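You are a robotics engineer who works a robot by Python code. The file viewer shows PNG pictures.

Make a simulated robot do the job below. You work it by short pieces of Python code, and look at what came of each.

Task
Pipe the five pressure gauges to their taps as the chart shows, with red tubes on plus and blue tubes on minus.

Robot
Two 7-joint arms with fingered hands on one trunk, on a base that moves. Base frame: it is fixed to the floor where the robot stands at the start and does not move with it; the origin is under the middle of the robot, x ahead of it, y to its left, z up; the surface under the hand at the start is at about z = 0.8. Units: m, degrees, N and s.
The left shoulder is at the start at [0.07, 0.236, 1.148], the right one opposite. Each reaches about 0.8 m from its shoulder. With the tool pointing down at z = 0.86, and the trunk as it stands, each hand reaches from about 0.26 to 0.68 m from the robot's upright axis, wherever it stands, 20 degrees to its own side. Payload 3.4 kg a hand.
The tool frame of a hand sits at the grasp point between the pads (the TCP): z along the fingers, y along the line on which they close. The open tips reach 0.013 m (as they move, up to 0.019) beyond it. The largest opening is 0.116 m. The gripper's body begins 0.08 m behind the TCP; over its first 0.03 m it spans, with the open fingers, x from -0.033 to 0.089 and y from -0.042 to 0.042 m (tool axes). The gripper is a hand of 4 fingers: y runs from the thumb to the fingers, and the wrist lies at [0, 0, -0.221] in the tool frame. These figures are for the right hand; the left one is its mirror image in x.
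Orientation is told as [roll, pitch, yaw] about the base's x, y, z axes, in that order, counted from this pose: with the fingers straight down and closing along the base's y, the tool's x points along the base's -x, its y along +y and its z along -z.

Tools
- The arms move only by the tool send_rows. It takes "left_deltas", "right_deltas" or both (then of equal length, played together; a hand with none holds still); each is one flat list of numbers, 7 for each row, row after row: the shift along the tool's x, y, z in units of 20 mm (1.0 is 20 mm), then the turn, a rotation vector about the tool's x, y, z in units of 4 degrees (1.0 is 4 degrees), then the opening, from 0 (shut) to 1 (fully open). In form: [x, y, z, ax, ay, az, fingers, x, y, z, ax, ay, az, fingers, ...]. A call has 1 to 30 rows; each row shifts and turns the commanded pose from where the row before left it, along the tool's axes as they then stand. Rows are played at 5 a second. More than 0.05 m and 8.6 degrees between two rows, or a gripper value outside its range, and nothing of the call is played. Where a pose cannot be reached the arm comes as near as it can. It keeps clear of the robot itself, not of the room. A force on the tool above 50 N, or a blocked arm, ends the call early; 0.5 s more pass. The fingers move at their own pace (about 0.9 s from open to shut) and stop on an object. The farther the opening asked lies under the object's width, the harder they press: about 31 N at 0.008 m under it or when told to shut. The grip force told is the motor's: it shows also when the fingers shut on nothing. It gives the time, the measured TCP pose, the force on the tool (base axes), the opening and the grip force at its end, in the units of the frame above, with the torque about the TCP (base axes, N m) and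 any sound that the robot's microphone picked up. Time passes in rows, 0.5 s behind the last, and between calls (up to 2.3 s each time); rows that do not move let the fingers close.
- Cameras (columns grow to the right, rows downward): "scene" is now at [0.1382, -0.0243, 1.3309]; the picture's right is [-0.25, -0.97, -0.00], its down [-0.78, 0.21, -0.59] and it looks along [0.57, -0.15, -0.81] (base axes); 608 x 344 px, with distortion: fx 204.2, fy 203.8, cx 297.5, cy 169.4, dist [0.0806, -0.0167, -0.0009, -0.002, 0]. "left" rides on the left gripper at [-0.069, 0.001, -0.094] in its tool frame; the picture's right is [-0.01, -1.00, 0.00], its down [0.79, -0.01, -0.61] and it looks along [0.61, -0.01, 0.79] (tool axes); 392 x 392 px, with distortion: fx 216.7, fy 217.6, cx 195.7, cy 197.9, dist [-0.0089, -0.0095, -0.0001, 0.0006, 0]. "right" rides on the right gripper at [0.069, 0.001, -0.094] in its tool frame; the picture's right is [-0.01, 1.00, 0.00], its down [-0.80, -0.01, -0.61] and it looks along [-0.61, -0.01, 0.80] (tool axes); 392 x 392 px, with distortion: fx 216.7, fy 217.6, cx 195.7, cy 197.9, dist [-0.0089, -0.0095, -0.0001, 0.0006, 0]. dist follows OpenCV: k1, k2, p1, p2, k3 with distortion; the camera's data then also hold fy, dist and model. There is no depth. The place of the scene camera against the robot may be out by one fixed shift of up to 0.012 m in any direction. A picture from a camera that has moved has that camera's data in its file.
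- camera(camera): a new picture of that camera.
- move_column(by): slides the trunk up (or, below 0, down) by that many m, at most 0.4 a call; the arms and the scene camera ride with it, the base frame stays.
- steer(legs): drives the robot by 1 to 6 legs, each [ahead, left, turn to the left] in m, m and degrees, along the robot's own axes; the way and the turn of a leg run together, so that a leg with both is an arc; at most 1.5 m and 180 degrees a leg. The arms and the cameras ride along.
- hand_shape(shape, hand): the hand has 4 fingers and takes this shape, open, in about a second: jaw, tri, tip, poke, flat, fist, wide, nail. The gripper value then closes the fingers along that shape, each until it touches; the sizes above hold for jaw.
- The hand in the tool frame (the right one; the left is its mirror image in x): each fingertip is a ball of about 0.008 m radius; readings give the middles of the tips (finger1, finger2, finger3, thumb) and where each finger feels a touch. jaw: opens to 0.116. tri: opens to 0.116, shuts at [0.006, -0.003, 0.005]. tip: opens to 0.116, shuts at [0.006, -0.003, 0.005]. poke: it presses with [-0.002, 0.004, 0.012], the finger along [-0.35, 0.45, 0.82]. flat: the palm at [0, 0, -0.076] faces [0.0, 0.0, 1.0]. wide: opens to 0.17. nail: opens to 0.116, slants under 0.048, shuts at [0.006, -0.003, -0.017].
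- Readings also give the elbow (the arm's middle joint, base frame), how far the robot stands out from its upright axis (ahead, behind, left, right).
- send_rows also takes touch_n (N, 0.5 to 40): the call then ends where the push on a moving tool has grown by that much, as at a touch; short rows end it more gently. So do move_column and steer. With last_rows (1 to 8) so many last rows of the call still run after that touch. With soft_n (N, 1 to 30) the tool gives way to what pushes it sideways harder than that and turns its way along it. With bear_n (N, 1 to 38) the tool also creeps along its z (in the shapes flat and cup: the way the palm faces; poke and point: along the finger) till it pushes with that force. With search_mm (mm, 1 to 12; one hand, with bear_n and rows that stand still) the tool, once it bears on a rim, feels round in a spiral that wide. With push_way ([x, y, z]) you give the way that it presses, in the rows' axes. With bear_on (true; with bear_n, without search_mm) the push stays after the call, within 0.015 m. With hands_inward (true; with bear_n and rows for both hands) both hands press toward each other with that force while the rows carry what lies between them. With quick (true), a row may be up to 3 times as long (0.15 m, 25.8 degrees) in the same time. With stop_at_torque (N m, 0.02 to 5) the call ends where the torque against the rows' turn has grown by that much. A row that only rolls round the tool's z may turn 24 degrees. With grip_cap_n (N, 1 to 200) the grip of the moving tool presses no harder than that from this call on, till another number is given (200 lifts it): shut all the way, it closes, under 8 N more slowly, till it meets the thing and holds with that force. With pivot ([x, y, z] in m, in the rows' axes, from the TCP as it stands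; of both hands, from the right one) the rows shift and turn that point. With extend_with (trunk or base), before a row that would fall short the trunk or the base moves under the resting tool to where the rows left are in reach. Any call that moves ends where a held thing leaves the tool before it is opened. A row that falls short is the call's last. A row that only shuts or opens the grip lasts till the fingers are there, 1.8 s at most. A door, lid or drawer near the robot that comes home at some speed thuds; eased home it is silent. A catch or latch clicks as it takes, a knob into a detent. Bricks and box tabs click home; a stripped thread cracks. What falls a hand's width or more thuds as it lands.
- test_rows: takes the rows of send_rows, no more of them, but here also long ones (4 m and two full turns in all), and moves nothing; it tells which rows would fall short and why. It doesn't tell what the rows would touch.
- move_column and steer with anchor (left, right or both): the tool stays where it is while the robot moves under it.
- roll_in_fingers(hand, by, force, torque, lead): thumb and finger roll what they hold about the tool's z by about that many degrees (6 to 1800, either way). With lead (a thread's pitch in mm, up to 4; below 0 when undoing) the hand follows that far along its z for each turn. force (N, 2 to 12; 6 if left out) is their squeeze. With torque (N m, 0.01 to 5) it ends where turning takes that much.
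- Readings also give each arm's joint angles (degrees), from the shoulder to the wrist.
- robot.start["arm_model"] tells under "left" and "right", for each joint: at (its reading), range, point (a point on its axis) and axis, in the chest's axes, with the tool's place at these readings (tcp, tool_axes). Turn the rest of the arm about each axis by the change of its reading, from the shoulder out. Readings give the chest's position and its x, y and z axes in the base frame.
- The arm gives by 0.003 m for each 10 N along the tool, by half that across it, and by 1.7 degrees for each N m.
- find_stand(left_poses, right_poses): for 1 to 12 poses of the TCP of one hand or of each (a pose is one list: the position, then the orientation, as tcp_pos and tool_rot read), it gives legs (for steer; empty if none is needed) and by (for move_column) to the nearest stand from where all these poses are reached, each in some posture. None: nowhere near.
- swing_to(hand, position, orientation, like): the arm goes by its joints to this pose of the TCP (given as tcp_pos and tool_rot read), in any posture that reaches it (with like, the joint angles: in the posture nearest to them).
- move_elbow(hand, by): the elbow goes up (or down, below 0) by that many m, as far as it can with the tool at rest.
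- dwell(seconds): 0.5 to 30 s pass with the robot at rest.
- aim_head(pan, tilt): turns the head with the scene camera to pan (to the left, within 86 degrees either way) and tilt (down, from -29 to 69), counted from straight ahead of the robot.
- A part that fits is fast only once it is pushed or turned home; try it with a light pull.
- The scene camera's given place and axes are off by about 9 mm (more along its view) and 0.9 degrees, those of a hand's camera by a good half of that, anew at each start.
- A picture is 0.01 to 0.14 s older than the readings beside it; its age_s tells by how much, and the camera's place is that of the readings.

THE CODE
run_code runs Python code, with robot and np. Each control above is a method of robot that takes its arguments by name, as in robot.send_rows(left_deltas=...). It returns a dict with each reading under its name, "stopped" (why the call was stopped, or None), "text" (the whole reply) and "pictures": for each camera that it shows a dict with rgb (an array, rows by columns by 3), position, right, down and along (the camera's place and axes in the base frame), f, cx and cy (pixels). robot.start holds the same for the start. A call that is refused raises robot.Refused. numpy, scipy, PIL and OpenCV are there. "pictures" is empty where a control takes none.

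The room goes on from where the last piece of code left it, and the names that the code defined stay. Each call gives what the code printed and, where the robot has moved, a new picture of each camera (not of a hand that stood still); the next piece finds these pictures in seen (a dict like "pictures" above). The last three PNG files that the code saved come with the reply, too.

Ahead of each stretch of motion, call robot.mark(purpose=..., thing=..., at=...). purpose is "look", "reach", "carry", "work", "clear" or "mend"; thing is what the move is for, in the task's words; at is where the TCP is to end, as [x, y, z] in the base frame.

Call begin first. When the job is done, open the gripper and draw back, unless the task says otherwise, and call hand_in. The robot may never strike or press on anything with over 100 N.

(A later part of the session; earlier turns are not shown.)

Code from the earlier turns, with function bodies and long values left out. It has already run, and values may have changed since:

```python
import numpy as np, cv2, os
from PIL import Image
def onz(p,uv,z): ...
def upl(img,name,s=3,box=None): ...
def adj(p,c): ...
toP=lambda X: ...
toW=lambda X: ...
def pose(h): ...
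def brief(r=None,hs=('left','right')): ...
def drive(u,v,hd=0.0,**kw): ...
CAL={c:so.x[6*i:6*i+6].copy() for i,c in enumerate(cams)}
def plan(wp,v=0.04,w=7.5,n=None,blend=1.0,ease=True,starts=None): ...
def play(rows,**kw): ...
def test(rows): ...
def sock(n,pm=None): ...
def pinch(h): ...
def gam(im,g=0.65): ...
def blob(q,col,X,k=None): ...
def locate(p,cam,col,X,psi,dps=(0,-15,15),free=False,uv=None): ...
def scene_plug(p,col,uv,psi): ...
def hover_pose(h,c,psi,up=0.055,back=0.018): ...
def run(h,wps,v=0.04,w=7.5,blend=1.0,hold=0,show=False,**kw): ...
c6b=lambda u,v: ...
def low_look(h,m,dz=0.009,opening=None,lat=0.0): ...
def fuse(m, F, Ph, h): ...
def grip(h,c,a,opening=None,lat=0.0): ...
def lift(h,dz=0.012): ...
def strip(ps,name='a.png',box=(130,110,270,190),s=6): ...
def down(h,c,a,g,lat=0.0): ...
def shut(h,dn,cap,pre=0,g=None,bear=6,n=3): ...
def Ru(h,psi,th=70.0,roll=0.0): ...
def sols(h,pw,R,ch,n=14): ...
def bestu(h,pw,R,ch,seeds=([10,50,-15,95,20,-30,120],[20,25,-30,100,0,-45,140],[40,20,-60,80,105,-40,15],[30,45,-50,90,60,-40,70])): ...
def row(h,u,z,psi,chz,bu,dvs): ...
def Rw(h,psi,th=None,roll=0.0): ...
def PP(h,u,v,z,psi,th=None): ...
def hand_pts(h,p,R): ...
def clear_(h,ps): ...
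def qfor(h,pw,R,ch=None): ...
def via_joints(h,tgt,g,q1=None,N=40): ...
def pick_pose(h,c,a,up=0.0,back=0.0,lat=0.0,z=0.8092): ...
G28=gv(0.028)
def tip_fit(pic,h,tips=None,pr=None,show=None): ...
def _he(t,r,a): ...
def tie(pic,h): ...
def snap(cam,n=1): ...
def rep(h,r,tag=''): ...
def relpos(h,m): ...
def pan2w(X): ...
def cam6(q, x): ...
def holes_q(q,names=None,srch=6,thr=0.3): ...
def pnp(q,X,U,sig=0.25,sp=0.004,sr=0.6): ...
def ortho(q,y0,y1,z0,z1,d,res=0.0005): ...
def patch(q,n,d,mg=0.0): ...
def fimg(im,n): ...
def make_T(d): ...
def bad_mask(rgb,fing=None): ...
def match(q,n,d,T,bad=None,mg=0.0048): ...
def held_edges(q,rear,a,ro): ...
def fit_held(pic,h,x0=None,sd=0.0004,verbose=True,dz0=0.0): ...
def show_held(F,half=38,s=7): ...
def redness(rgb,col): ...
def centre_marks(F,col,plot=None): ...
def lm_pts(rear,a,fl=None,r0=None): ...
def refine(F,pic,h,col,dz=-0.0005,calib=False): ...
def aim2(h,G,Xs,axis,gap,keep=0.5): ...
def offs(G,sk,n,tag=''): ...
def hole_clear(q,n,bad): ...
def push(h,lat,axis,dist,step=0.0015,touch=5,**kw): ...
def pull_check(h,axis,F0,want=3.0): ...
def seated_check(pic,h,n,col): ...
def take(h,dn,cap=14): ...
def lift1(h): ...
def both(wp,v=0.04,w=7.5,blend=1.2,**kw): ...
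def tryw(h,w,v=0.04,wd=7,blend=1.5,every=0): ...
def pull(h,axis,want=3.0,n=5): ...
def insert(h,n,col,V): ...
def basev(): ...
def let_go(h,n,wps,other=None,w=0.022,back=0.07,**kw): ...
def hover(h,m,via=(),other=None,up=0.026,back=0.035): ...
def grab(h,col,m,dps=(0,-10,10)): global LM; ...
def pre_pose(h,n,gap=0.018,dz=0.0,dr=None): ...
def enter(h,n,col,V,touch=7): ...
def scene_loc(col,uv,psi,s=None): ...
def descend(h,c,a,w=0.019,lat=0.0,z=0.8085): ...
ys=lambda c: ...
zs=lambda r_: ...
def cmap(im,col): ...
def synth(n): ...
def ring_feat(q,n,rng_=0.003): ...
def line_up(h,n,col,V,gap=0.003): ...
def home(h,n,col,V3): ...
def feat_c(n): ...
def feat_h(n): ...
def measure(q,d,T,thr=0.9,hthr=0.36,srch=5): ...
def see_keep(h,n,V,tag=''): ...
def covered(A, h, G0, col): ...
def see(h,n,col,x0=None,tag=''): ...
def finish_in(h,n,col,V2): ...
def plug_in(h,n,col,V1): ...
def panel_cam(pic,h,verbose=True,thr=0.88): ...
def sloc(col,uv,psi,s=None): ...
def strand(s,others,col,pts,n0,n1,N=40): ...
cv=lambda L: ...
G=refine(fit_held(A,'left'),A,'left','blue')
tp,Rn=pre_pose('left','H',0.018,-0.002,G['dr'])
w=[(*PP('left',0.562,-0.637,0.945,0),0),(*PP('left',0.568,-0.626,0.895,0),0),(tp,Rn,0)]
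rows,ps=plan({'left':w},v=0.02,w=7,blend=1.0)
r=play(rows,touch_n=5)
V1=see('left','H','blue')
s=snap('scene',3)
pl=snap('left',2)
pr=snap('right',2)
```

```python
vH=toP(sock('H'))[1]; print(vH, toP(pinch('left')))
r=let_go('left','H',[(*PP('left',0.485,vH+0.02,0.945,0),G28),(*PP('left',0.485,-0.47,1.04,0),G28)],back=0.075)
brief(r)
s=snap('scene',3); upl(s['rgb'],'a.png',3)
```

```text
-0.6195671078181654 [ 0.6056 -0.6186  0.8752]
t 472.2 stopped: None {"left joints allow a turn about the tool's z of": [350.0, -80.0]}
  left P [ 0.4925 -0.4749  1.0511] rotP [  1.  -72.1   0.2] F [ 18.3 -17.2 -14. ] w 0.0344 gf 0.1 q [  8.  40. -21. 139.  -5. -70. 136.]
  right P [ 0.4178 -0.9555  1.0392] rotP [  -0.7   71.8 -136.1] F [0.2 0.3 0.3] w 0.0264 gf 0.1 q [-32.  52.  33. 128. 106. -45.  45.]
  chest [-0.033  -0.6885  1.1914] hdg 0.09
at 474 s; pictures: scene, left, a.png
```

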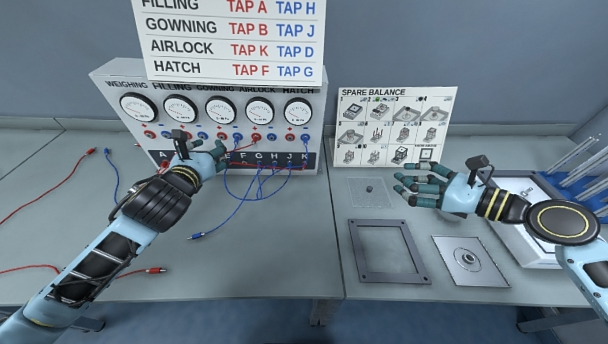

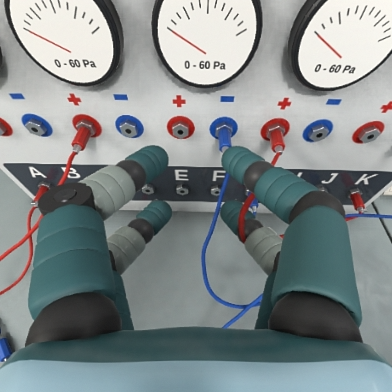

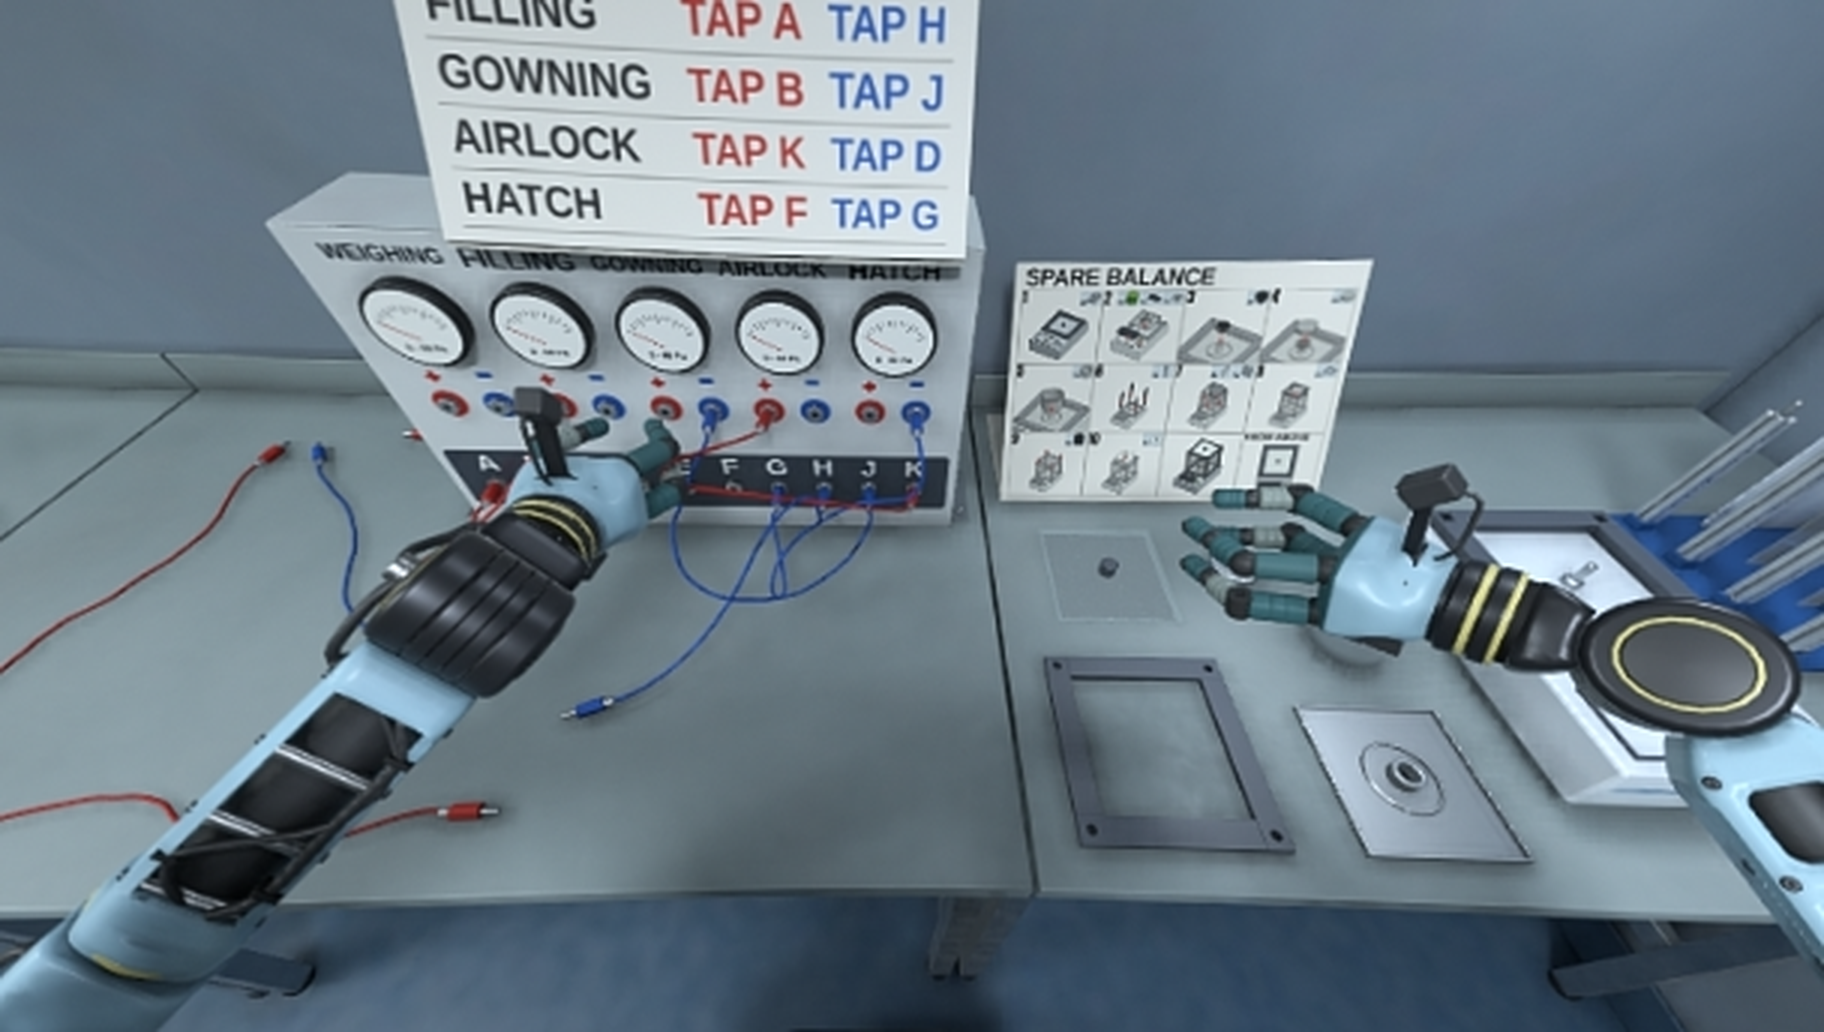

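```python
pl0=snap('left',2); pr0=snap('right',2)
p,R=pose('left'); tp=p+toW([0.012,-0.065,-0.04])
robot.mark(purpose='mend',thing='red AIRLOCK tube caught on the left finger',at=[float(x) for x in tp])
r=run('left',[(tp,R,G28)],v=0.025)
brief(r,['left']); print(r.get('left_touch'),r['left_fingertips'])
pl=snap('left',2); pr=snap('right',2); s=snap('scene',3)
upl(gam(s['rgb']),'a.png',7,box=(140,110,340,230))
Image.fromarray(gam(np.hstack([pl['rgb'],pr['rgb']]))).resize((1568,784),Image.LANCZOS).save('b.png')
Image.fromarray(gam(np.hstack([pl0['rgb'],pr0['rgb']]))).resize((1568,784),Image.LANCZOS).save('c.png')
```

```text
t 481.2 stopped: None {"left joints allow a turn about the tool's z of": [360.0, -70.0]}
  left P [ 0.4953 -0.5361  1.0185] rotP [ -0.8 -72.    0.9] F [ 0.4  0.4 -0.1] w 0.0272 gf 0.0 q [ 12.  29. -34. 132. -17. -70. 138.]
  chest [-0.0409 -0.684   1.1944] hdg 0.14
None [[-0.0189, 0.0213, 0.0048], [0.0189, 0.0223, 0.0052], [0.0198, -0.0205, 0.0051], [-0.0188, -0.0221, 0.0048]]
at 481 s; pictures: scene, right, left, a.png, b.png, c.png
```

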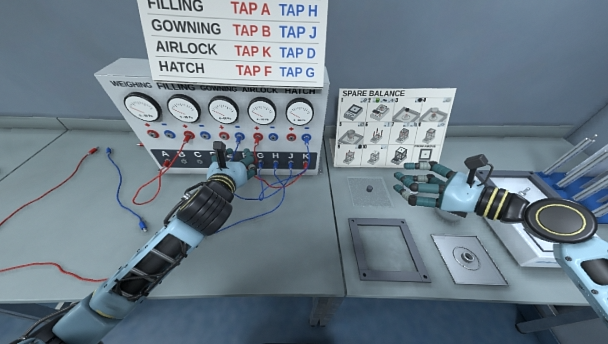

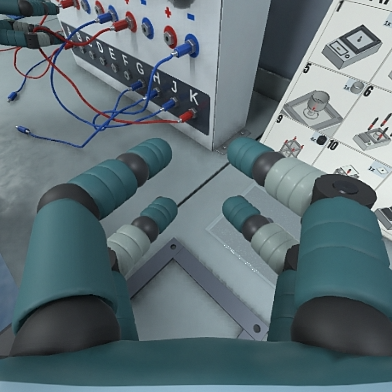

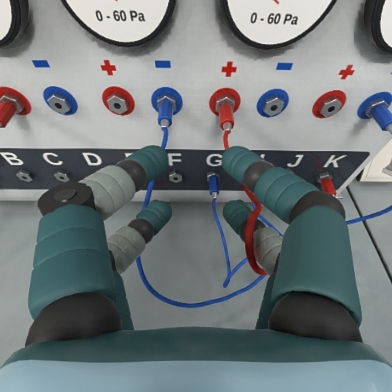

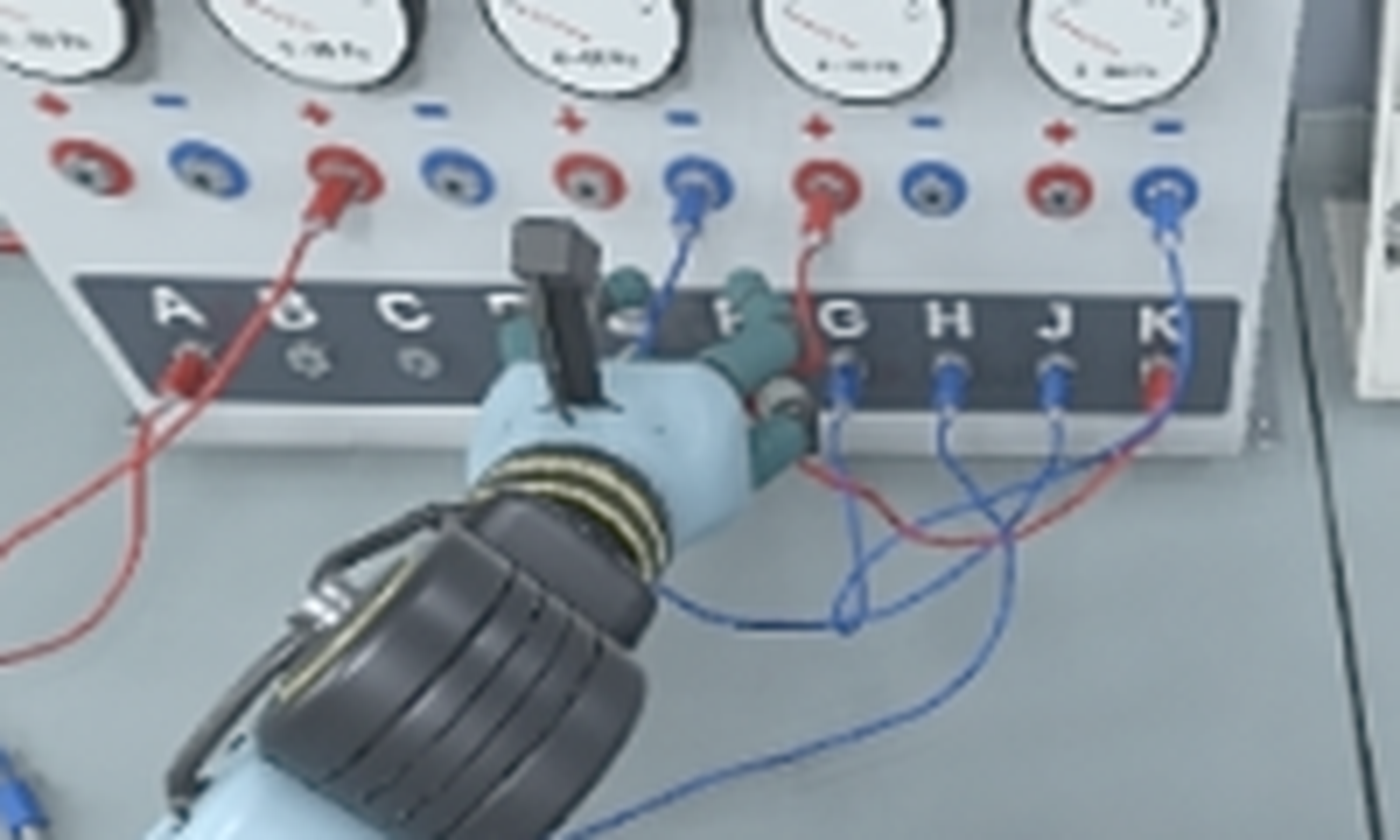

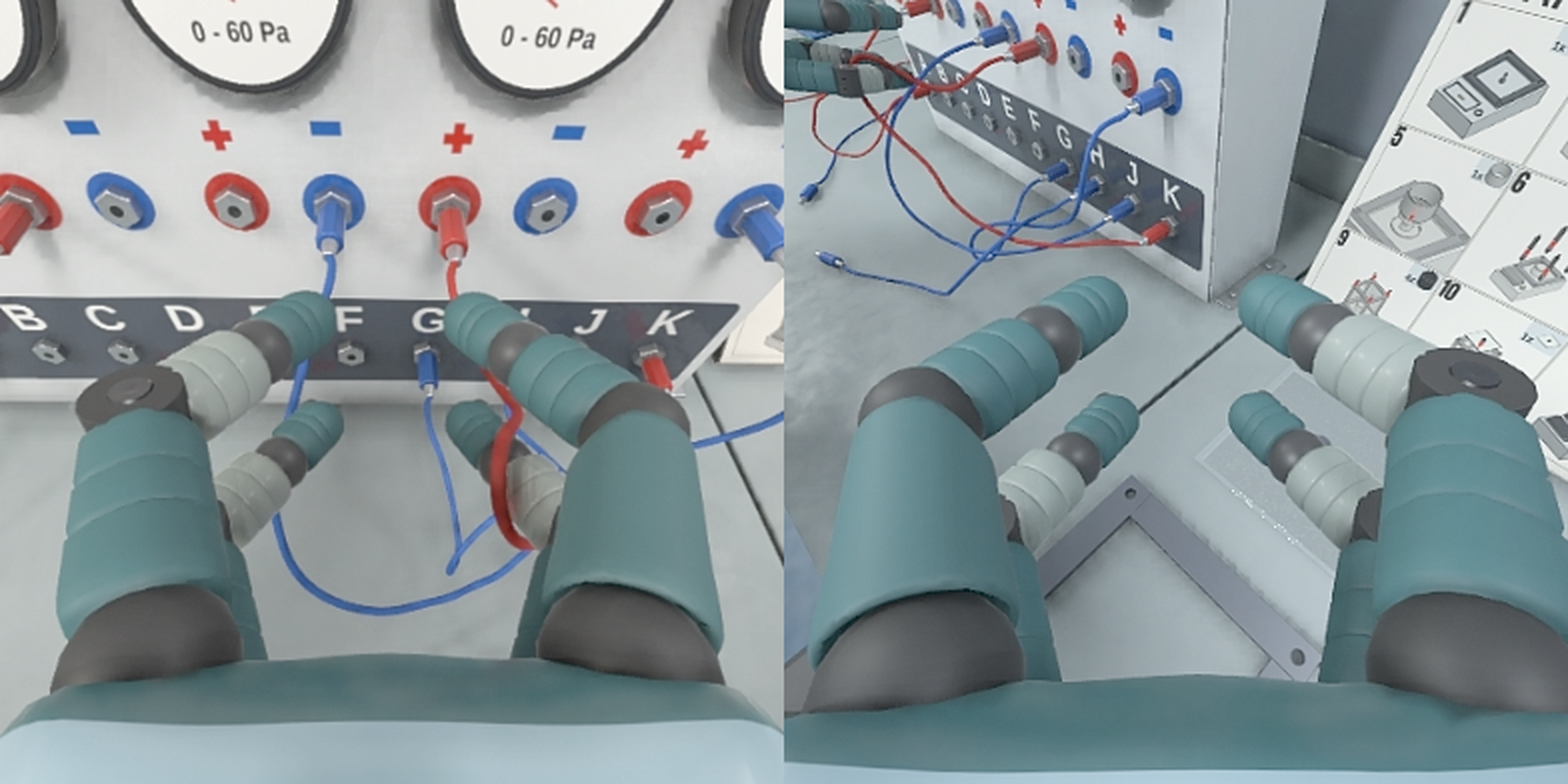

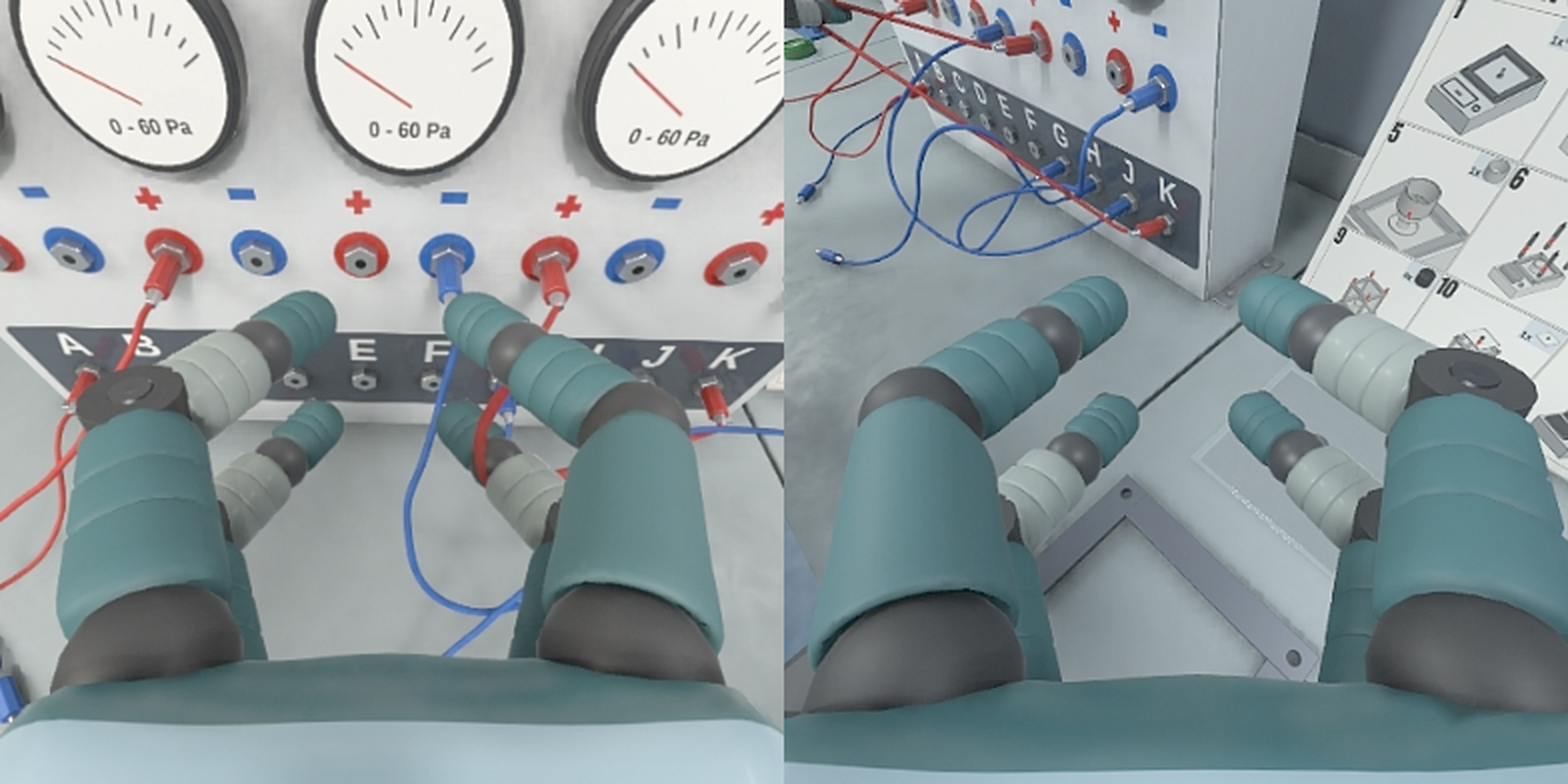

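```python
h='left'
w=[(*PP(h,0.475,-0.555,0.965,-10,45),0.9)]
rows=tryw(h,w,v=0.02,wd=4)
robot.mark(purpose='mend',thing='red AIRLOCK tube caught on the left finger',at=[float(x) for x in w[-1][0]])
r=play(rows,touch_n=3)
brief(r,['left']); print(r.get('left_touch'),r['left_fingertips'])
pl=snap('left',2); pr=snap('right',2); s=snap('scene',3)
upl(gam(s['rgb']),'a.png',7,box=(140,110,340,230))
Image.fromarray(gam(np.hstack([pl['rgb'],pr['rgb']]))).resize((1568,784),Image.LANCZOS).save('b.png')
```

```text
10 rows; end q [ 18.  12. -22. 124.   6. -92. 108.] max e 0.000 | every row is in reach
t 484.3 stopped: None {"left joints allow a turn about the tool's z of": [360.0, -80.0]}
  left P [ 0.4849 -0.5567  0.9814] rotP [ -0.3 -45.   -9.7] F [ 0.1  1.2 -0.5] w 0.1069 gf 0.0 q [ 25.  26. -31. 125.  16. -90. 123.]
  chest [-0.0408 -0.6846  1.1943] hdg 0.14
None [[-0.0194, 0.0611, 0.0046], [0.019, 0.0598, 0.0045], [0.0198, -0.0595, 0.0046], [-0.0198, -0.0601, 0.0055]]
at 484 s; pictures: scene, left, a.png, b.png
```

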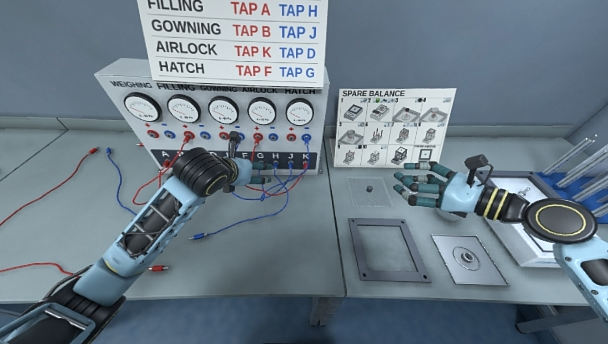

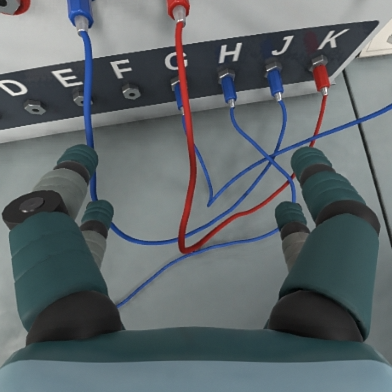

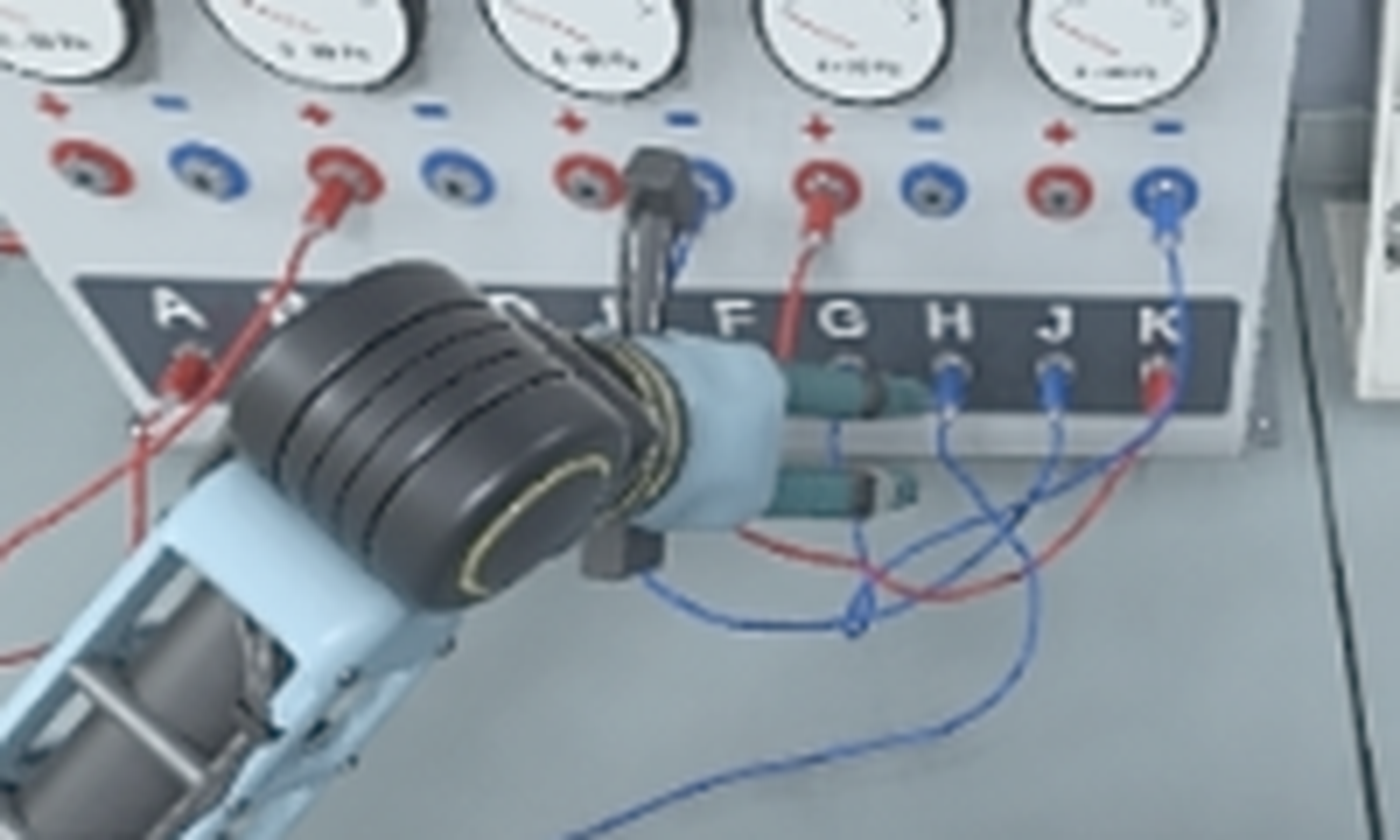

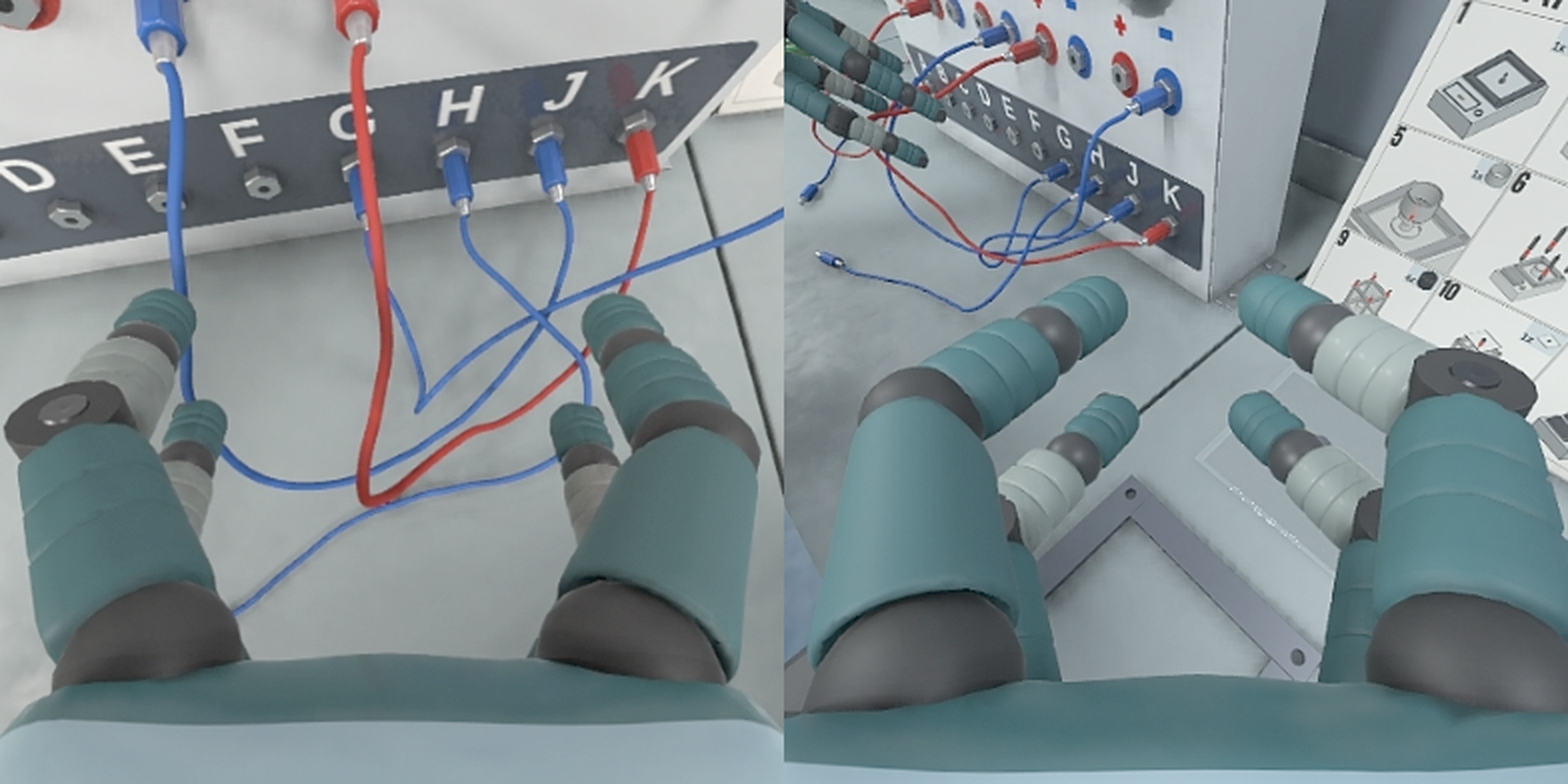

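```python
h='left'
w=[(*PP(h,0.455,-0.55,1.025,-10,52),0.9),(*PP(h,0.48,-0.47,1.06,0),G28)]
rows=tryw(h,w,v=0.03,wd=5)
robot.mark(purpose='clear',thing='tubes in front of tap H',at=[float(x) for x in w[-1][0]])
r=play(rows,touch_n=4)
brief(r,['left']); print(r.get('left_touch'),r['left_fingertips'])
pl=snap('left',2); pr=snap('right',6); s=snap('scene',3)
upl(gam(s['rgb']),'a.png',7,box=(140,110,340,230))
Image.fromarray(gam(np.hstack([pl['rgb'],pr['rgb']]))).resize((1568,784),Image.LANCZOS).save('b.png')
upl(gam(pr['rgb']),'c.png',8,box=(80,0,220,140))
```

```text
9 rows; end q [  4.  13.  -9. 141.  -3. -72. 106.] max e 0.000 | every row is in reach
t 490.9 stopped: None {"left joints allow a turn about the tool's z of": [350.0, -80.0]}
  left P [ 0.4824 -0.469   1.0801] rotP [  0.3 -71.8  -0.5] F [ 0.3 -0.2 -0.6] w 0.0282 gf 0.1 q [ 11.  38. -17. 141.   2. -74. 130.]
  chest [-0.0406 -0.6833  1.1942] hdg 0.14
None [[-0.0186, 0.0221, 0.0038], [0.0198, 0.0208, 0.0048], [0.0187, -0.0211, 0.005], [-0.0186, -0.0213, 0.0052]]
at 491 s; pictures: scene, left, a.png, b.png, c.png
```

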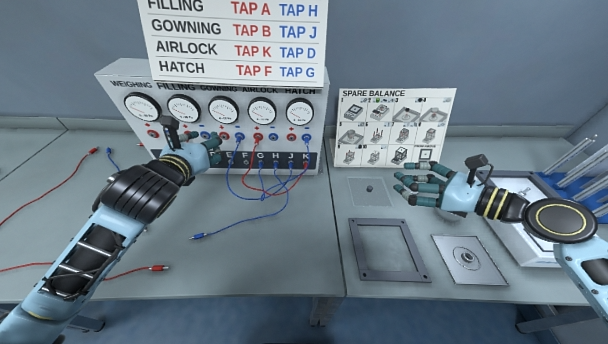

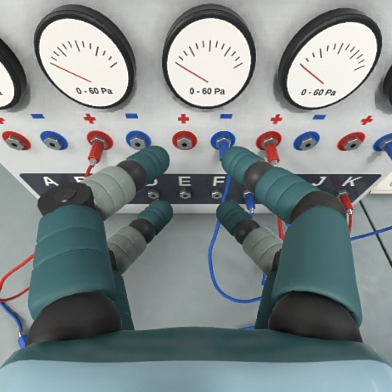

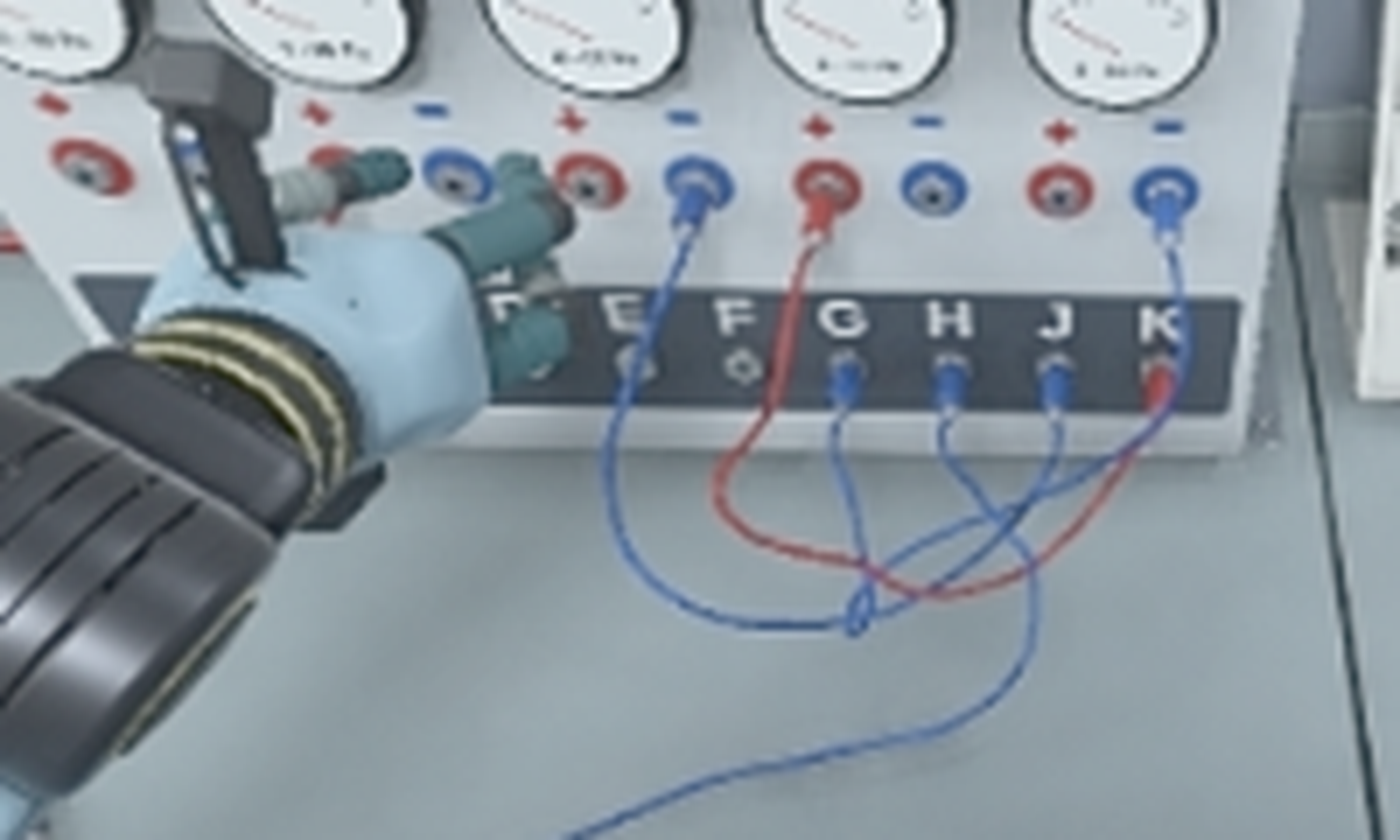

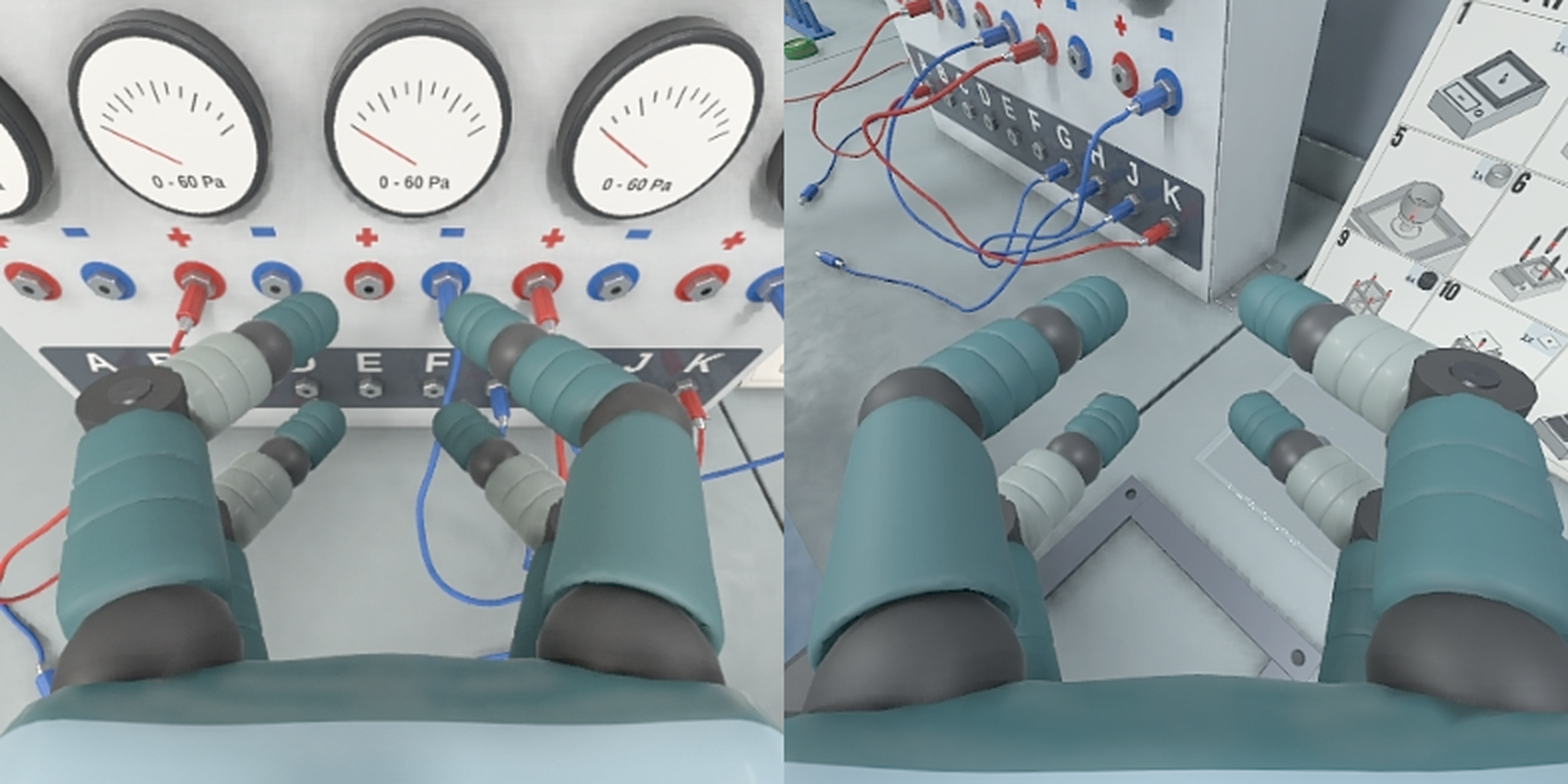

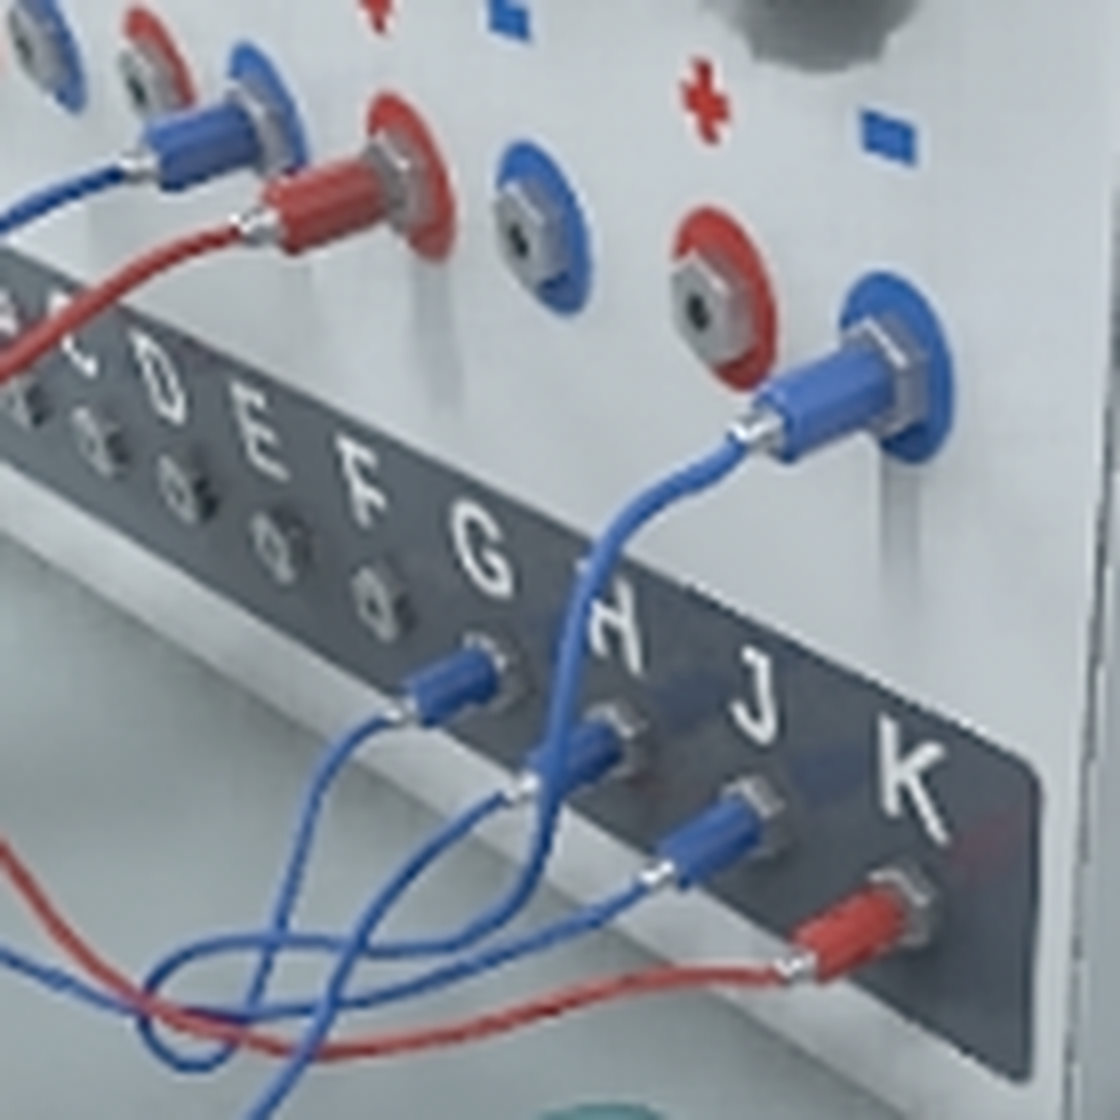

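```python
robot.mark(purpose='reach',thing='blue tube for tap D',at=[float(x) for x in pose('left')[0]+toW([0,0.29,0])])
r=drive(-0.04,-0.39); brief(r)
s=snap('scene',6); upl(gam(s['rgb']),'a.png',3)
pl=snap('left',2); upl(gam(pl['rgb']),'b.png',2)
```

```text
t 493.0 stopped: None {}
  left P [ 0.4814 -0.1769  1.0815] rotP [  0.6 -71.8  -0.6] F [ 0.3 -0.5  1.1] w 0.0282 gf 0.0 q [ 11.  38. -17. 141.   2. -74. 130.]
  right P [ 0.4164 -0.6614  1.04  ] rotP [  -0.3   71.9 -135.4] F [0.1 0.6 0. ] w 0.0264 gf 0.1 q [-32.  52.  32. 127. 106. -45.  44.]
  chest [-0.0402 -0.3927  1.192 ] hdg 0.27
at 493 s; pictures: scene, right, left, a.png, b.png
```

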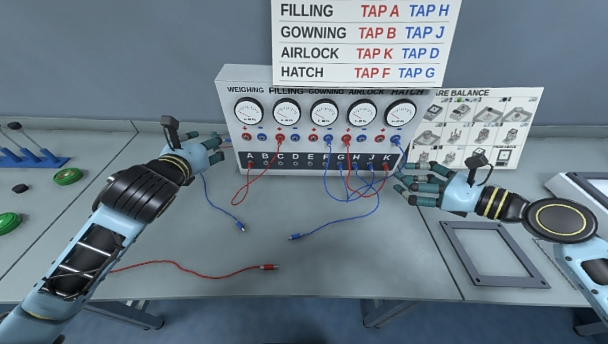

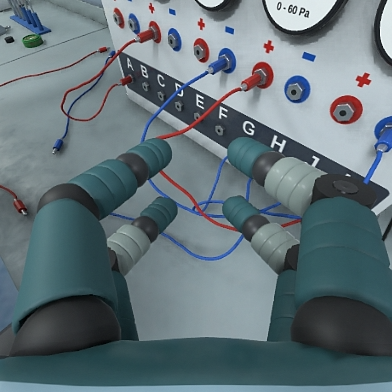

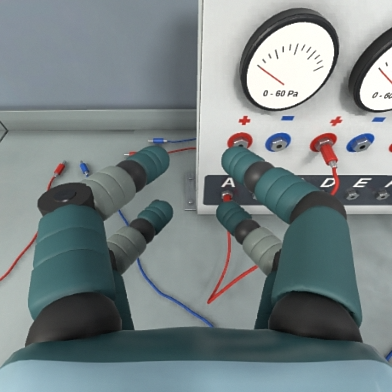

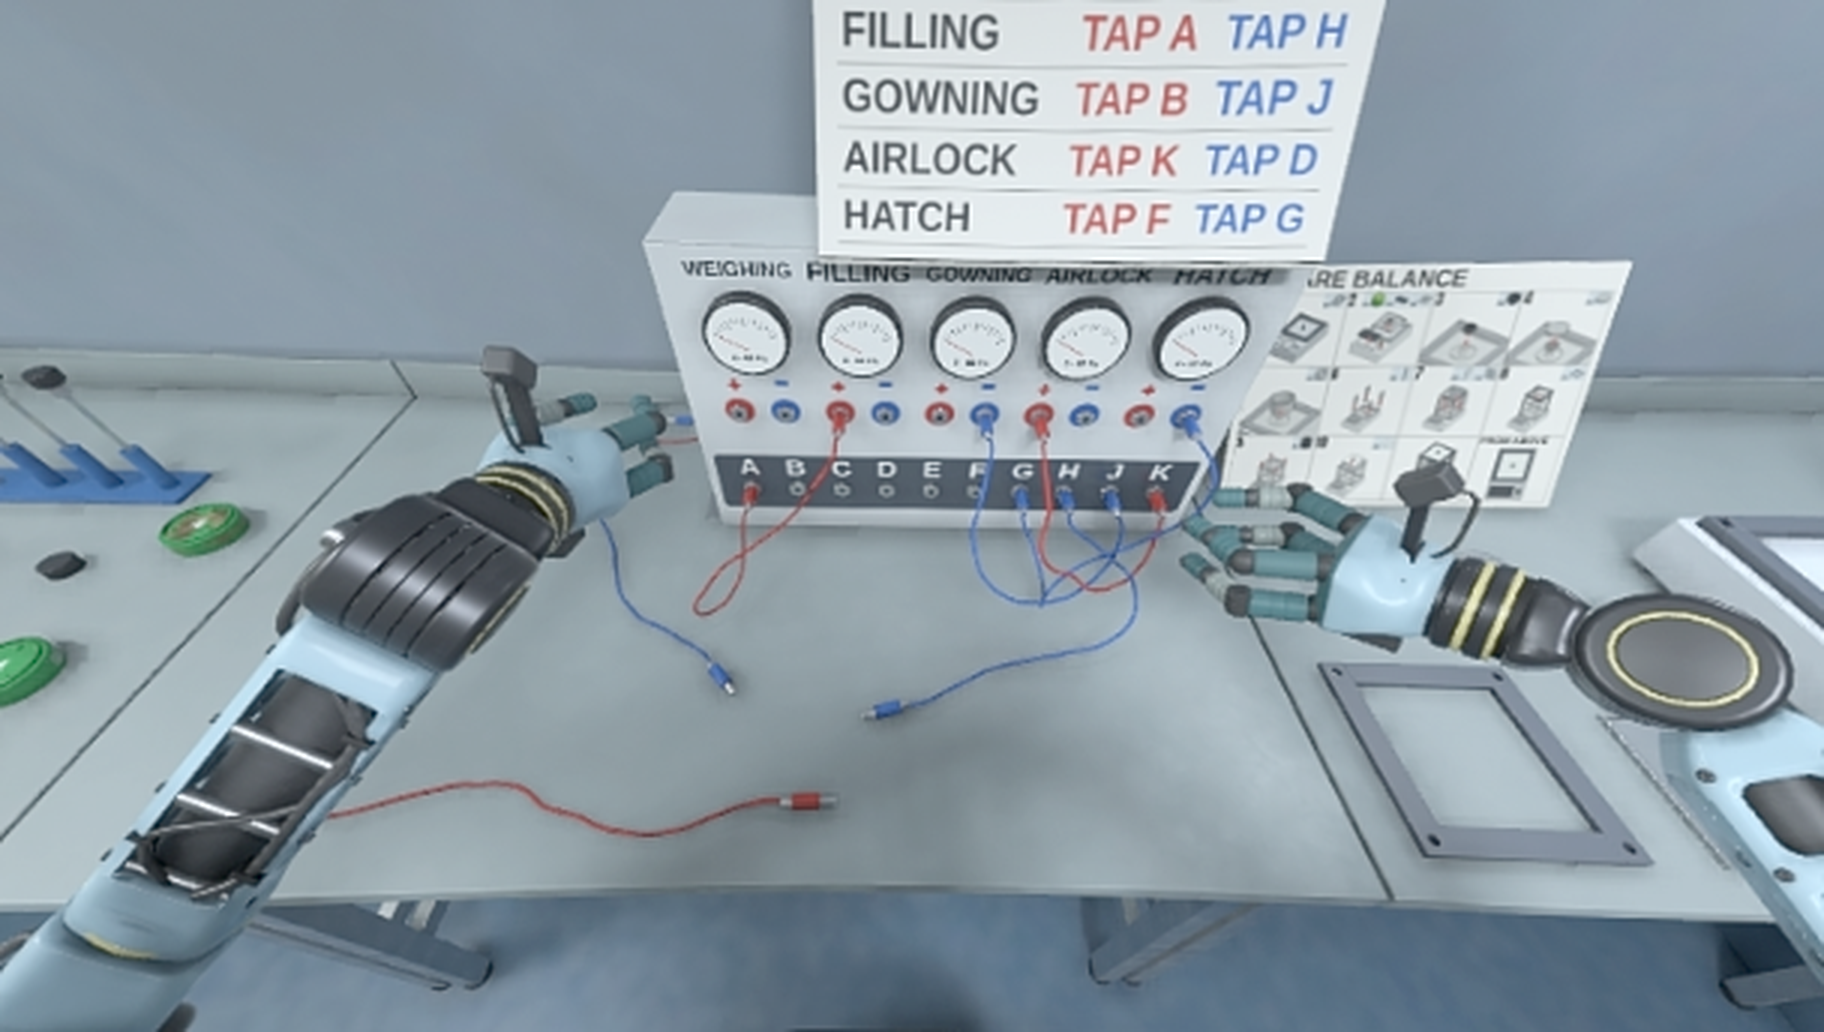

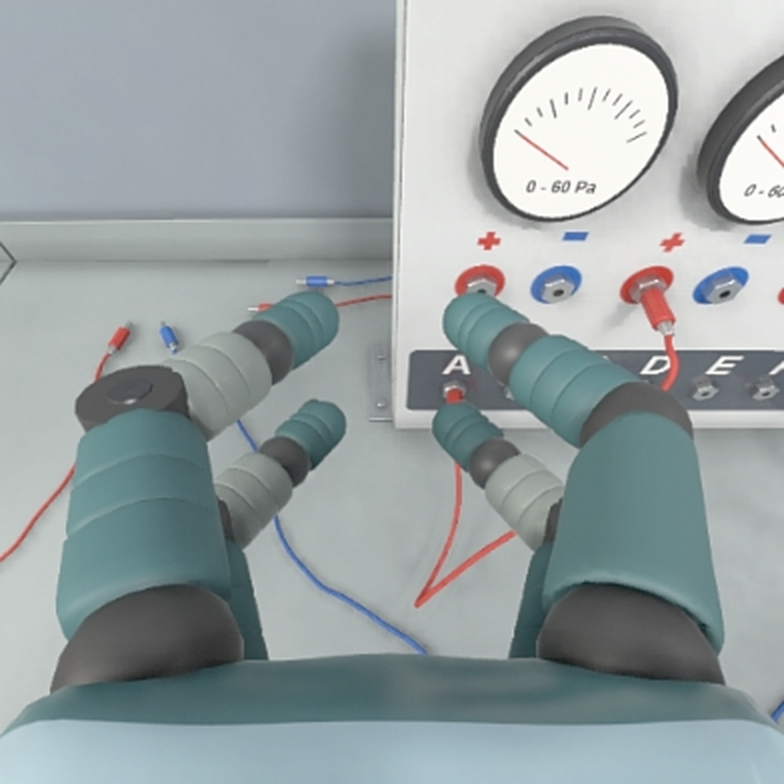

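```python
h='left'; pl=snap('left',6); q=adj(pl,CAL[h]); X=onz(q,np.array([84.,168.]),0.8077); print(toP(X))
m,i=locate(pl,h,'blue',X,10); Image.fromarray(i).save('a.png')
mr,i2=locate(pl,h,'red',onz(q,np.array([59.,169.]),0.8077),0)
w=[(*pick_pose(h,m[0],m[1],0.09,0.09),G28),(*pick_pose(h,m[0],m[1],0.026,0.035),G28),(*pick_pose(h,m[0],m[1]),G28)]
rows=tryw(h,w,every=3)
mb4=sloc('blue',(295,236.5),112,s); mb1=sloc('blue',(240,225.5),-135,s)
```

```text
[0.7441 0.0777 0.8077]
  plug [0.7439 0.078  0.8077] psi 34.0 el -0.0 roll -5.2 rms 0.14 fr 0.66 blob off 1 px
  plug [0.7423 0.1349 0.8077] psi -7.5 el -0.0 roll 10.7 rms 0.22 fr 0.72 blob off 6 px
    0 [ 0.49  -0.168  1.074] [  8.  27. -13. 139.  -2. -72. 120.] e 0.000 0.0 wr [ 0.28 -0.17  1.14] el [ 0.09 -0.04  0.95]
    3 [ 0.553 -0.098  1.018] [  8.  10.  -3. 120. -13. -59. 111.] e 0.000 0.0 wr [ 0.35 -0.15  1.09] el [ 0.09 -0.11  0.93]
    6 [ 0.623 -0.022  0.957] [ 19.   2.   5.  92. -28. -44. 118.] e 0.000 0.0 wr [ 0.43 -0.11  1.03] el [ 0.14 -0.14  0.94]
    9 [0.69  0.042 0.885] [ 40.  -0.  19.  48. -64. -24. 146.] e 0.000 0.0 wr [ 0.52 -0.08  0.95] el [ 0.22 -0.14  1.  ]
    12 [0.741 0.076 0.829] [ 53.   5.  34.  21. -99. -14. 169.] e 0.043 4.4 wr [ 0.53 -0.04  0.93] el [ 0.26 -0.11  1.05]
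13 rows; end q [ 53.   5.  34.  21. -99. -14. 169.] max e 0.043 | left hand would fall short: row 11, 12, 13 (row 11: joint 7 at its end (1 is at the shoulder); short by 0.014 m and 0.0 degrees; the last pose is in r
  plug [ 0.3747 -0.3996  0.8077] psi 106.4 el 0.0 roll -0.0 rms 0.05 fr 0.68 blob off 0 px
  plug [ 0.4089 -0.223   0.8077] psi -137.7 el 0.0 roll -2.1 rms 0.14 fr 0.65 blob off 0 px
at 493 s; pictures: scene, a.png
```

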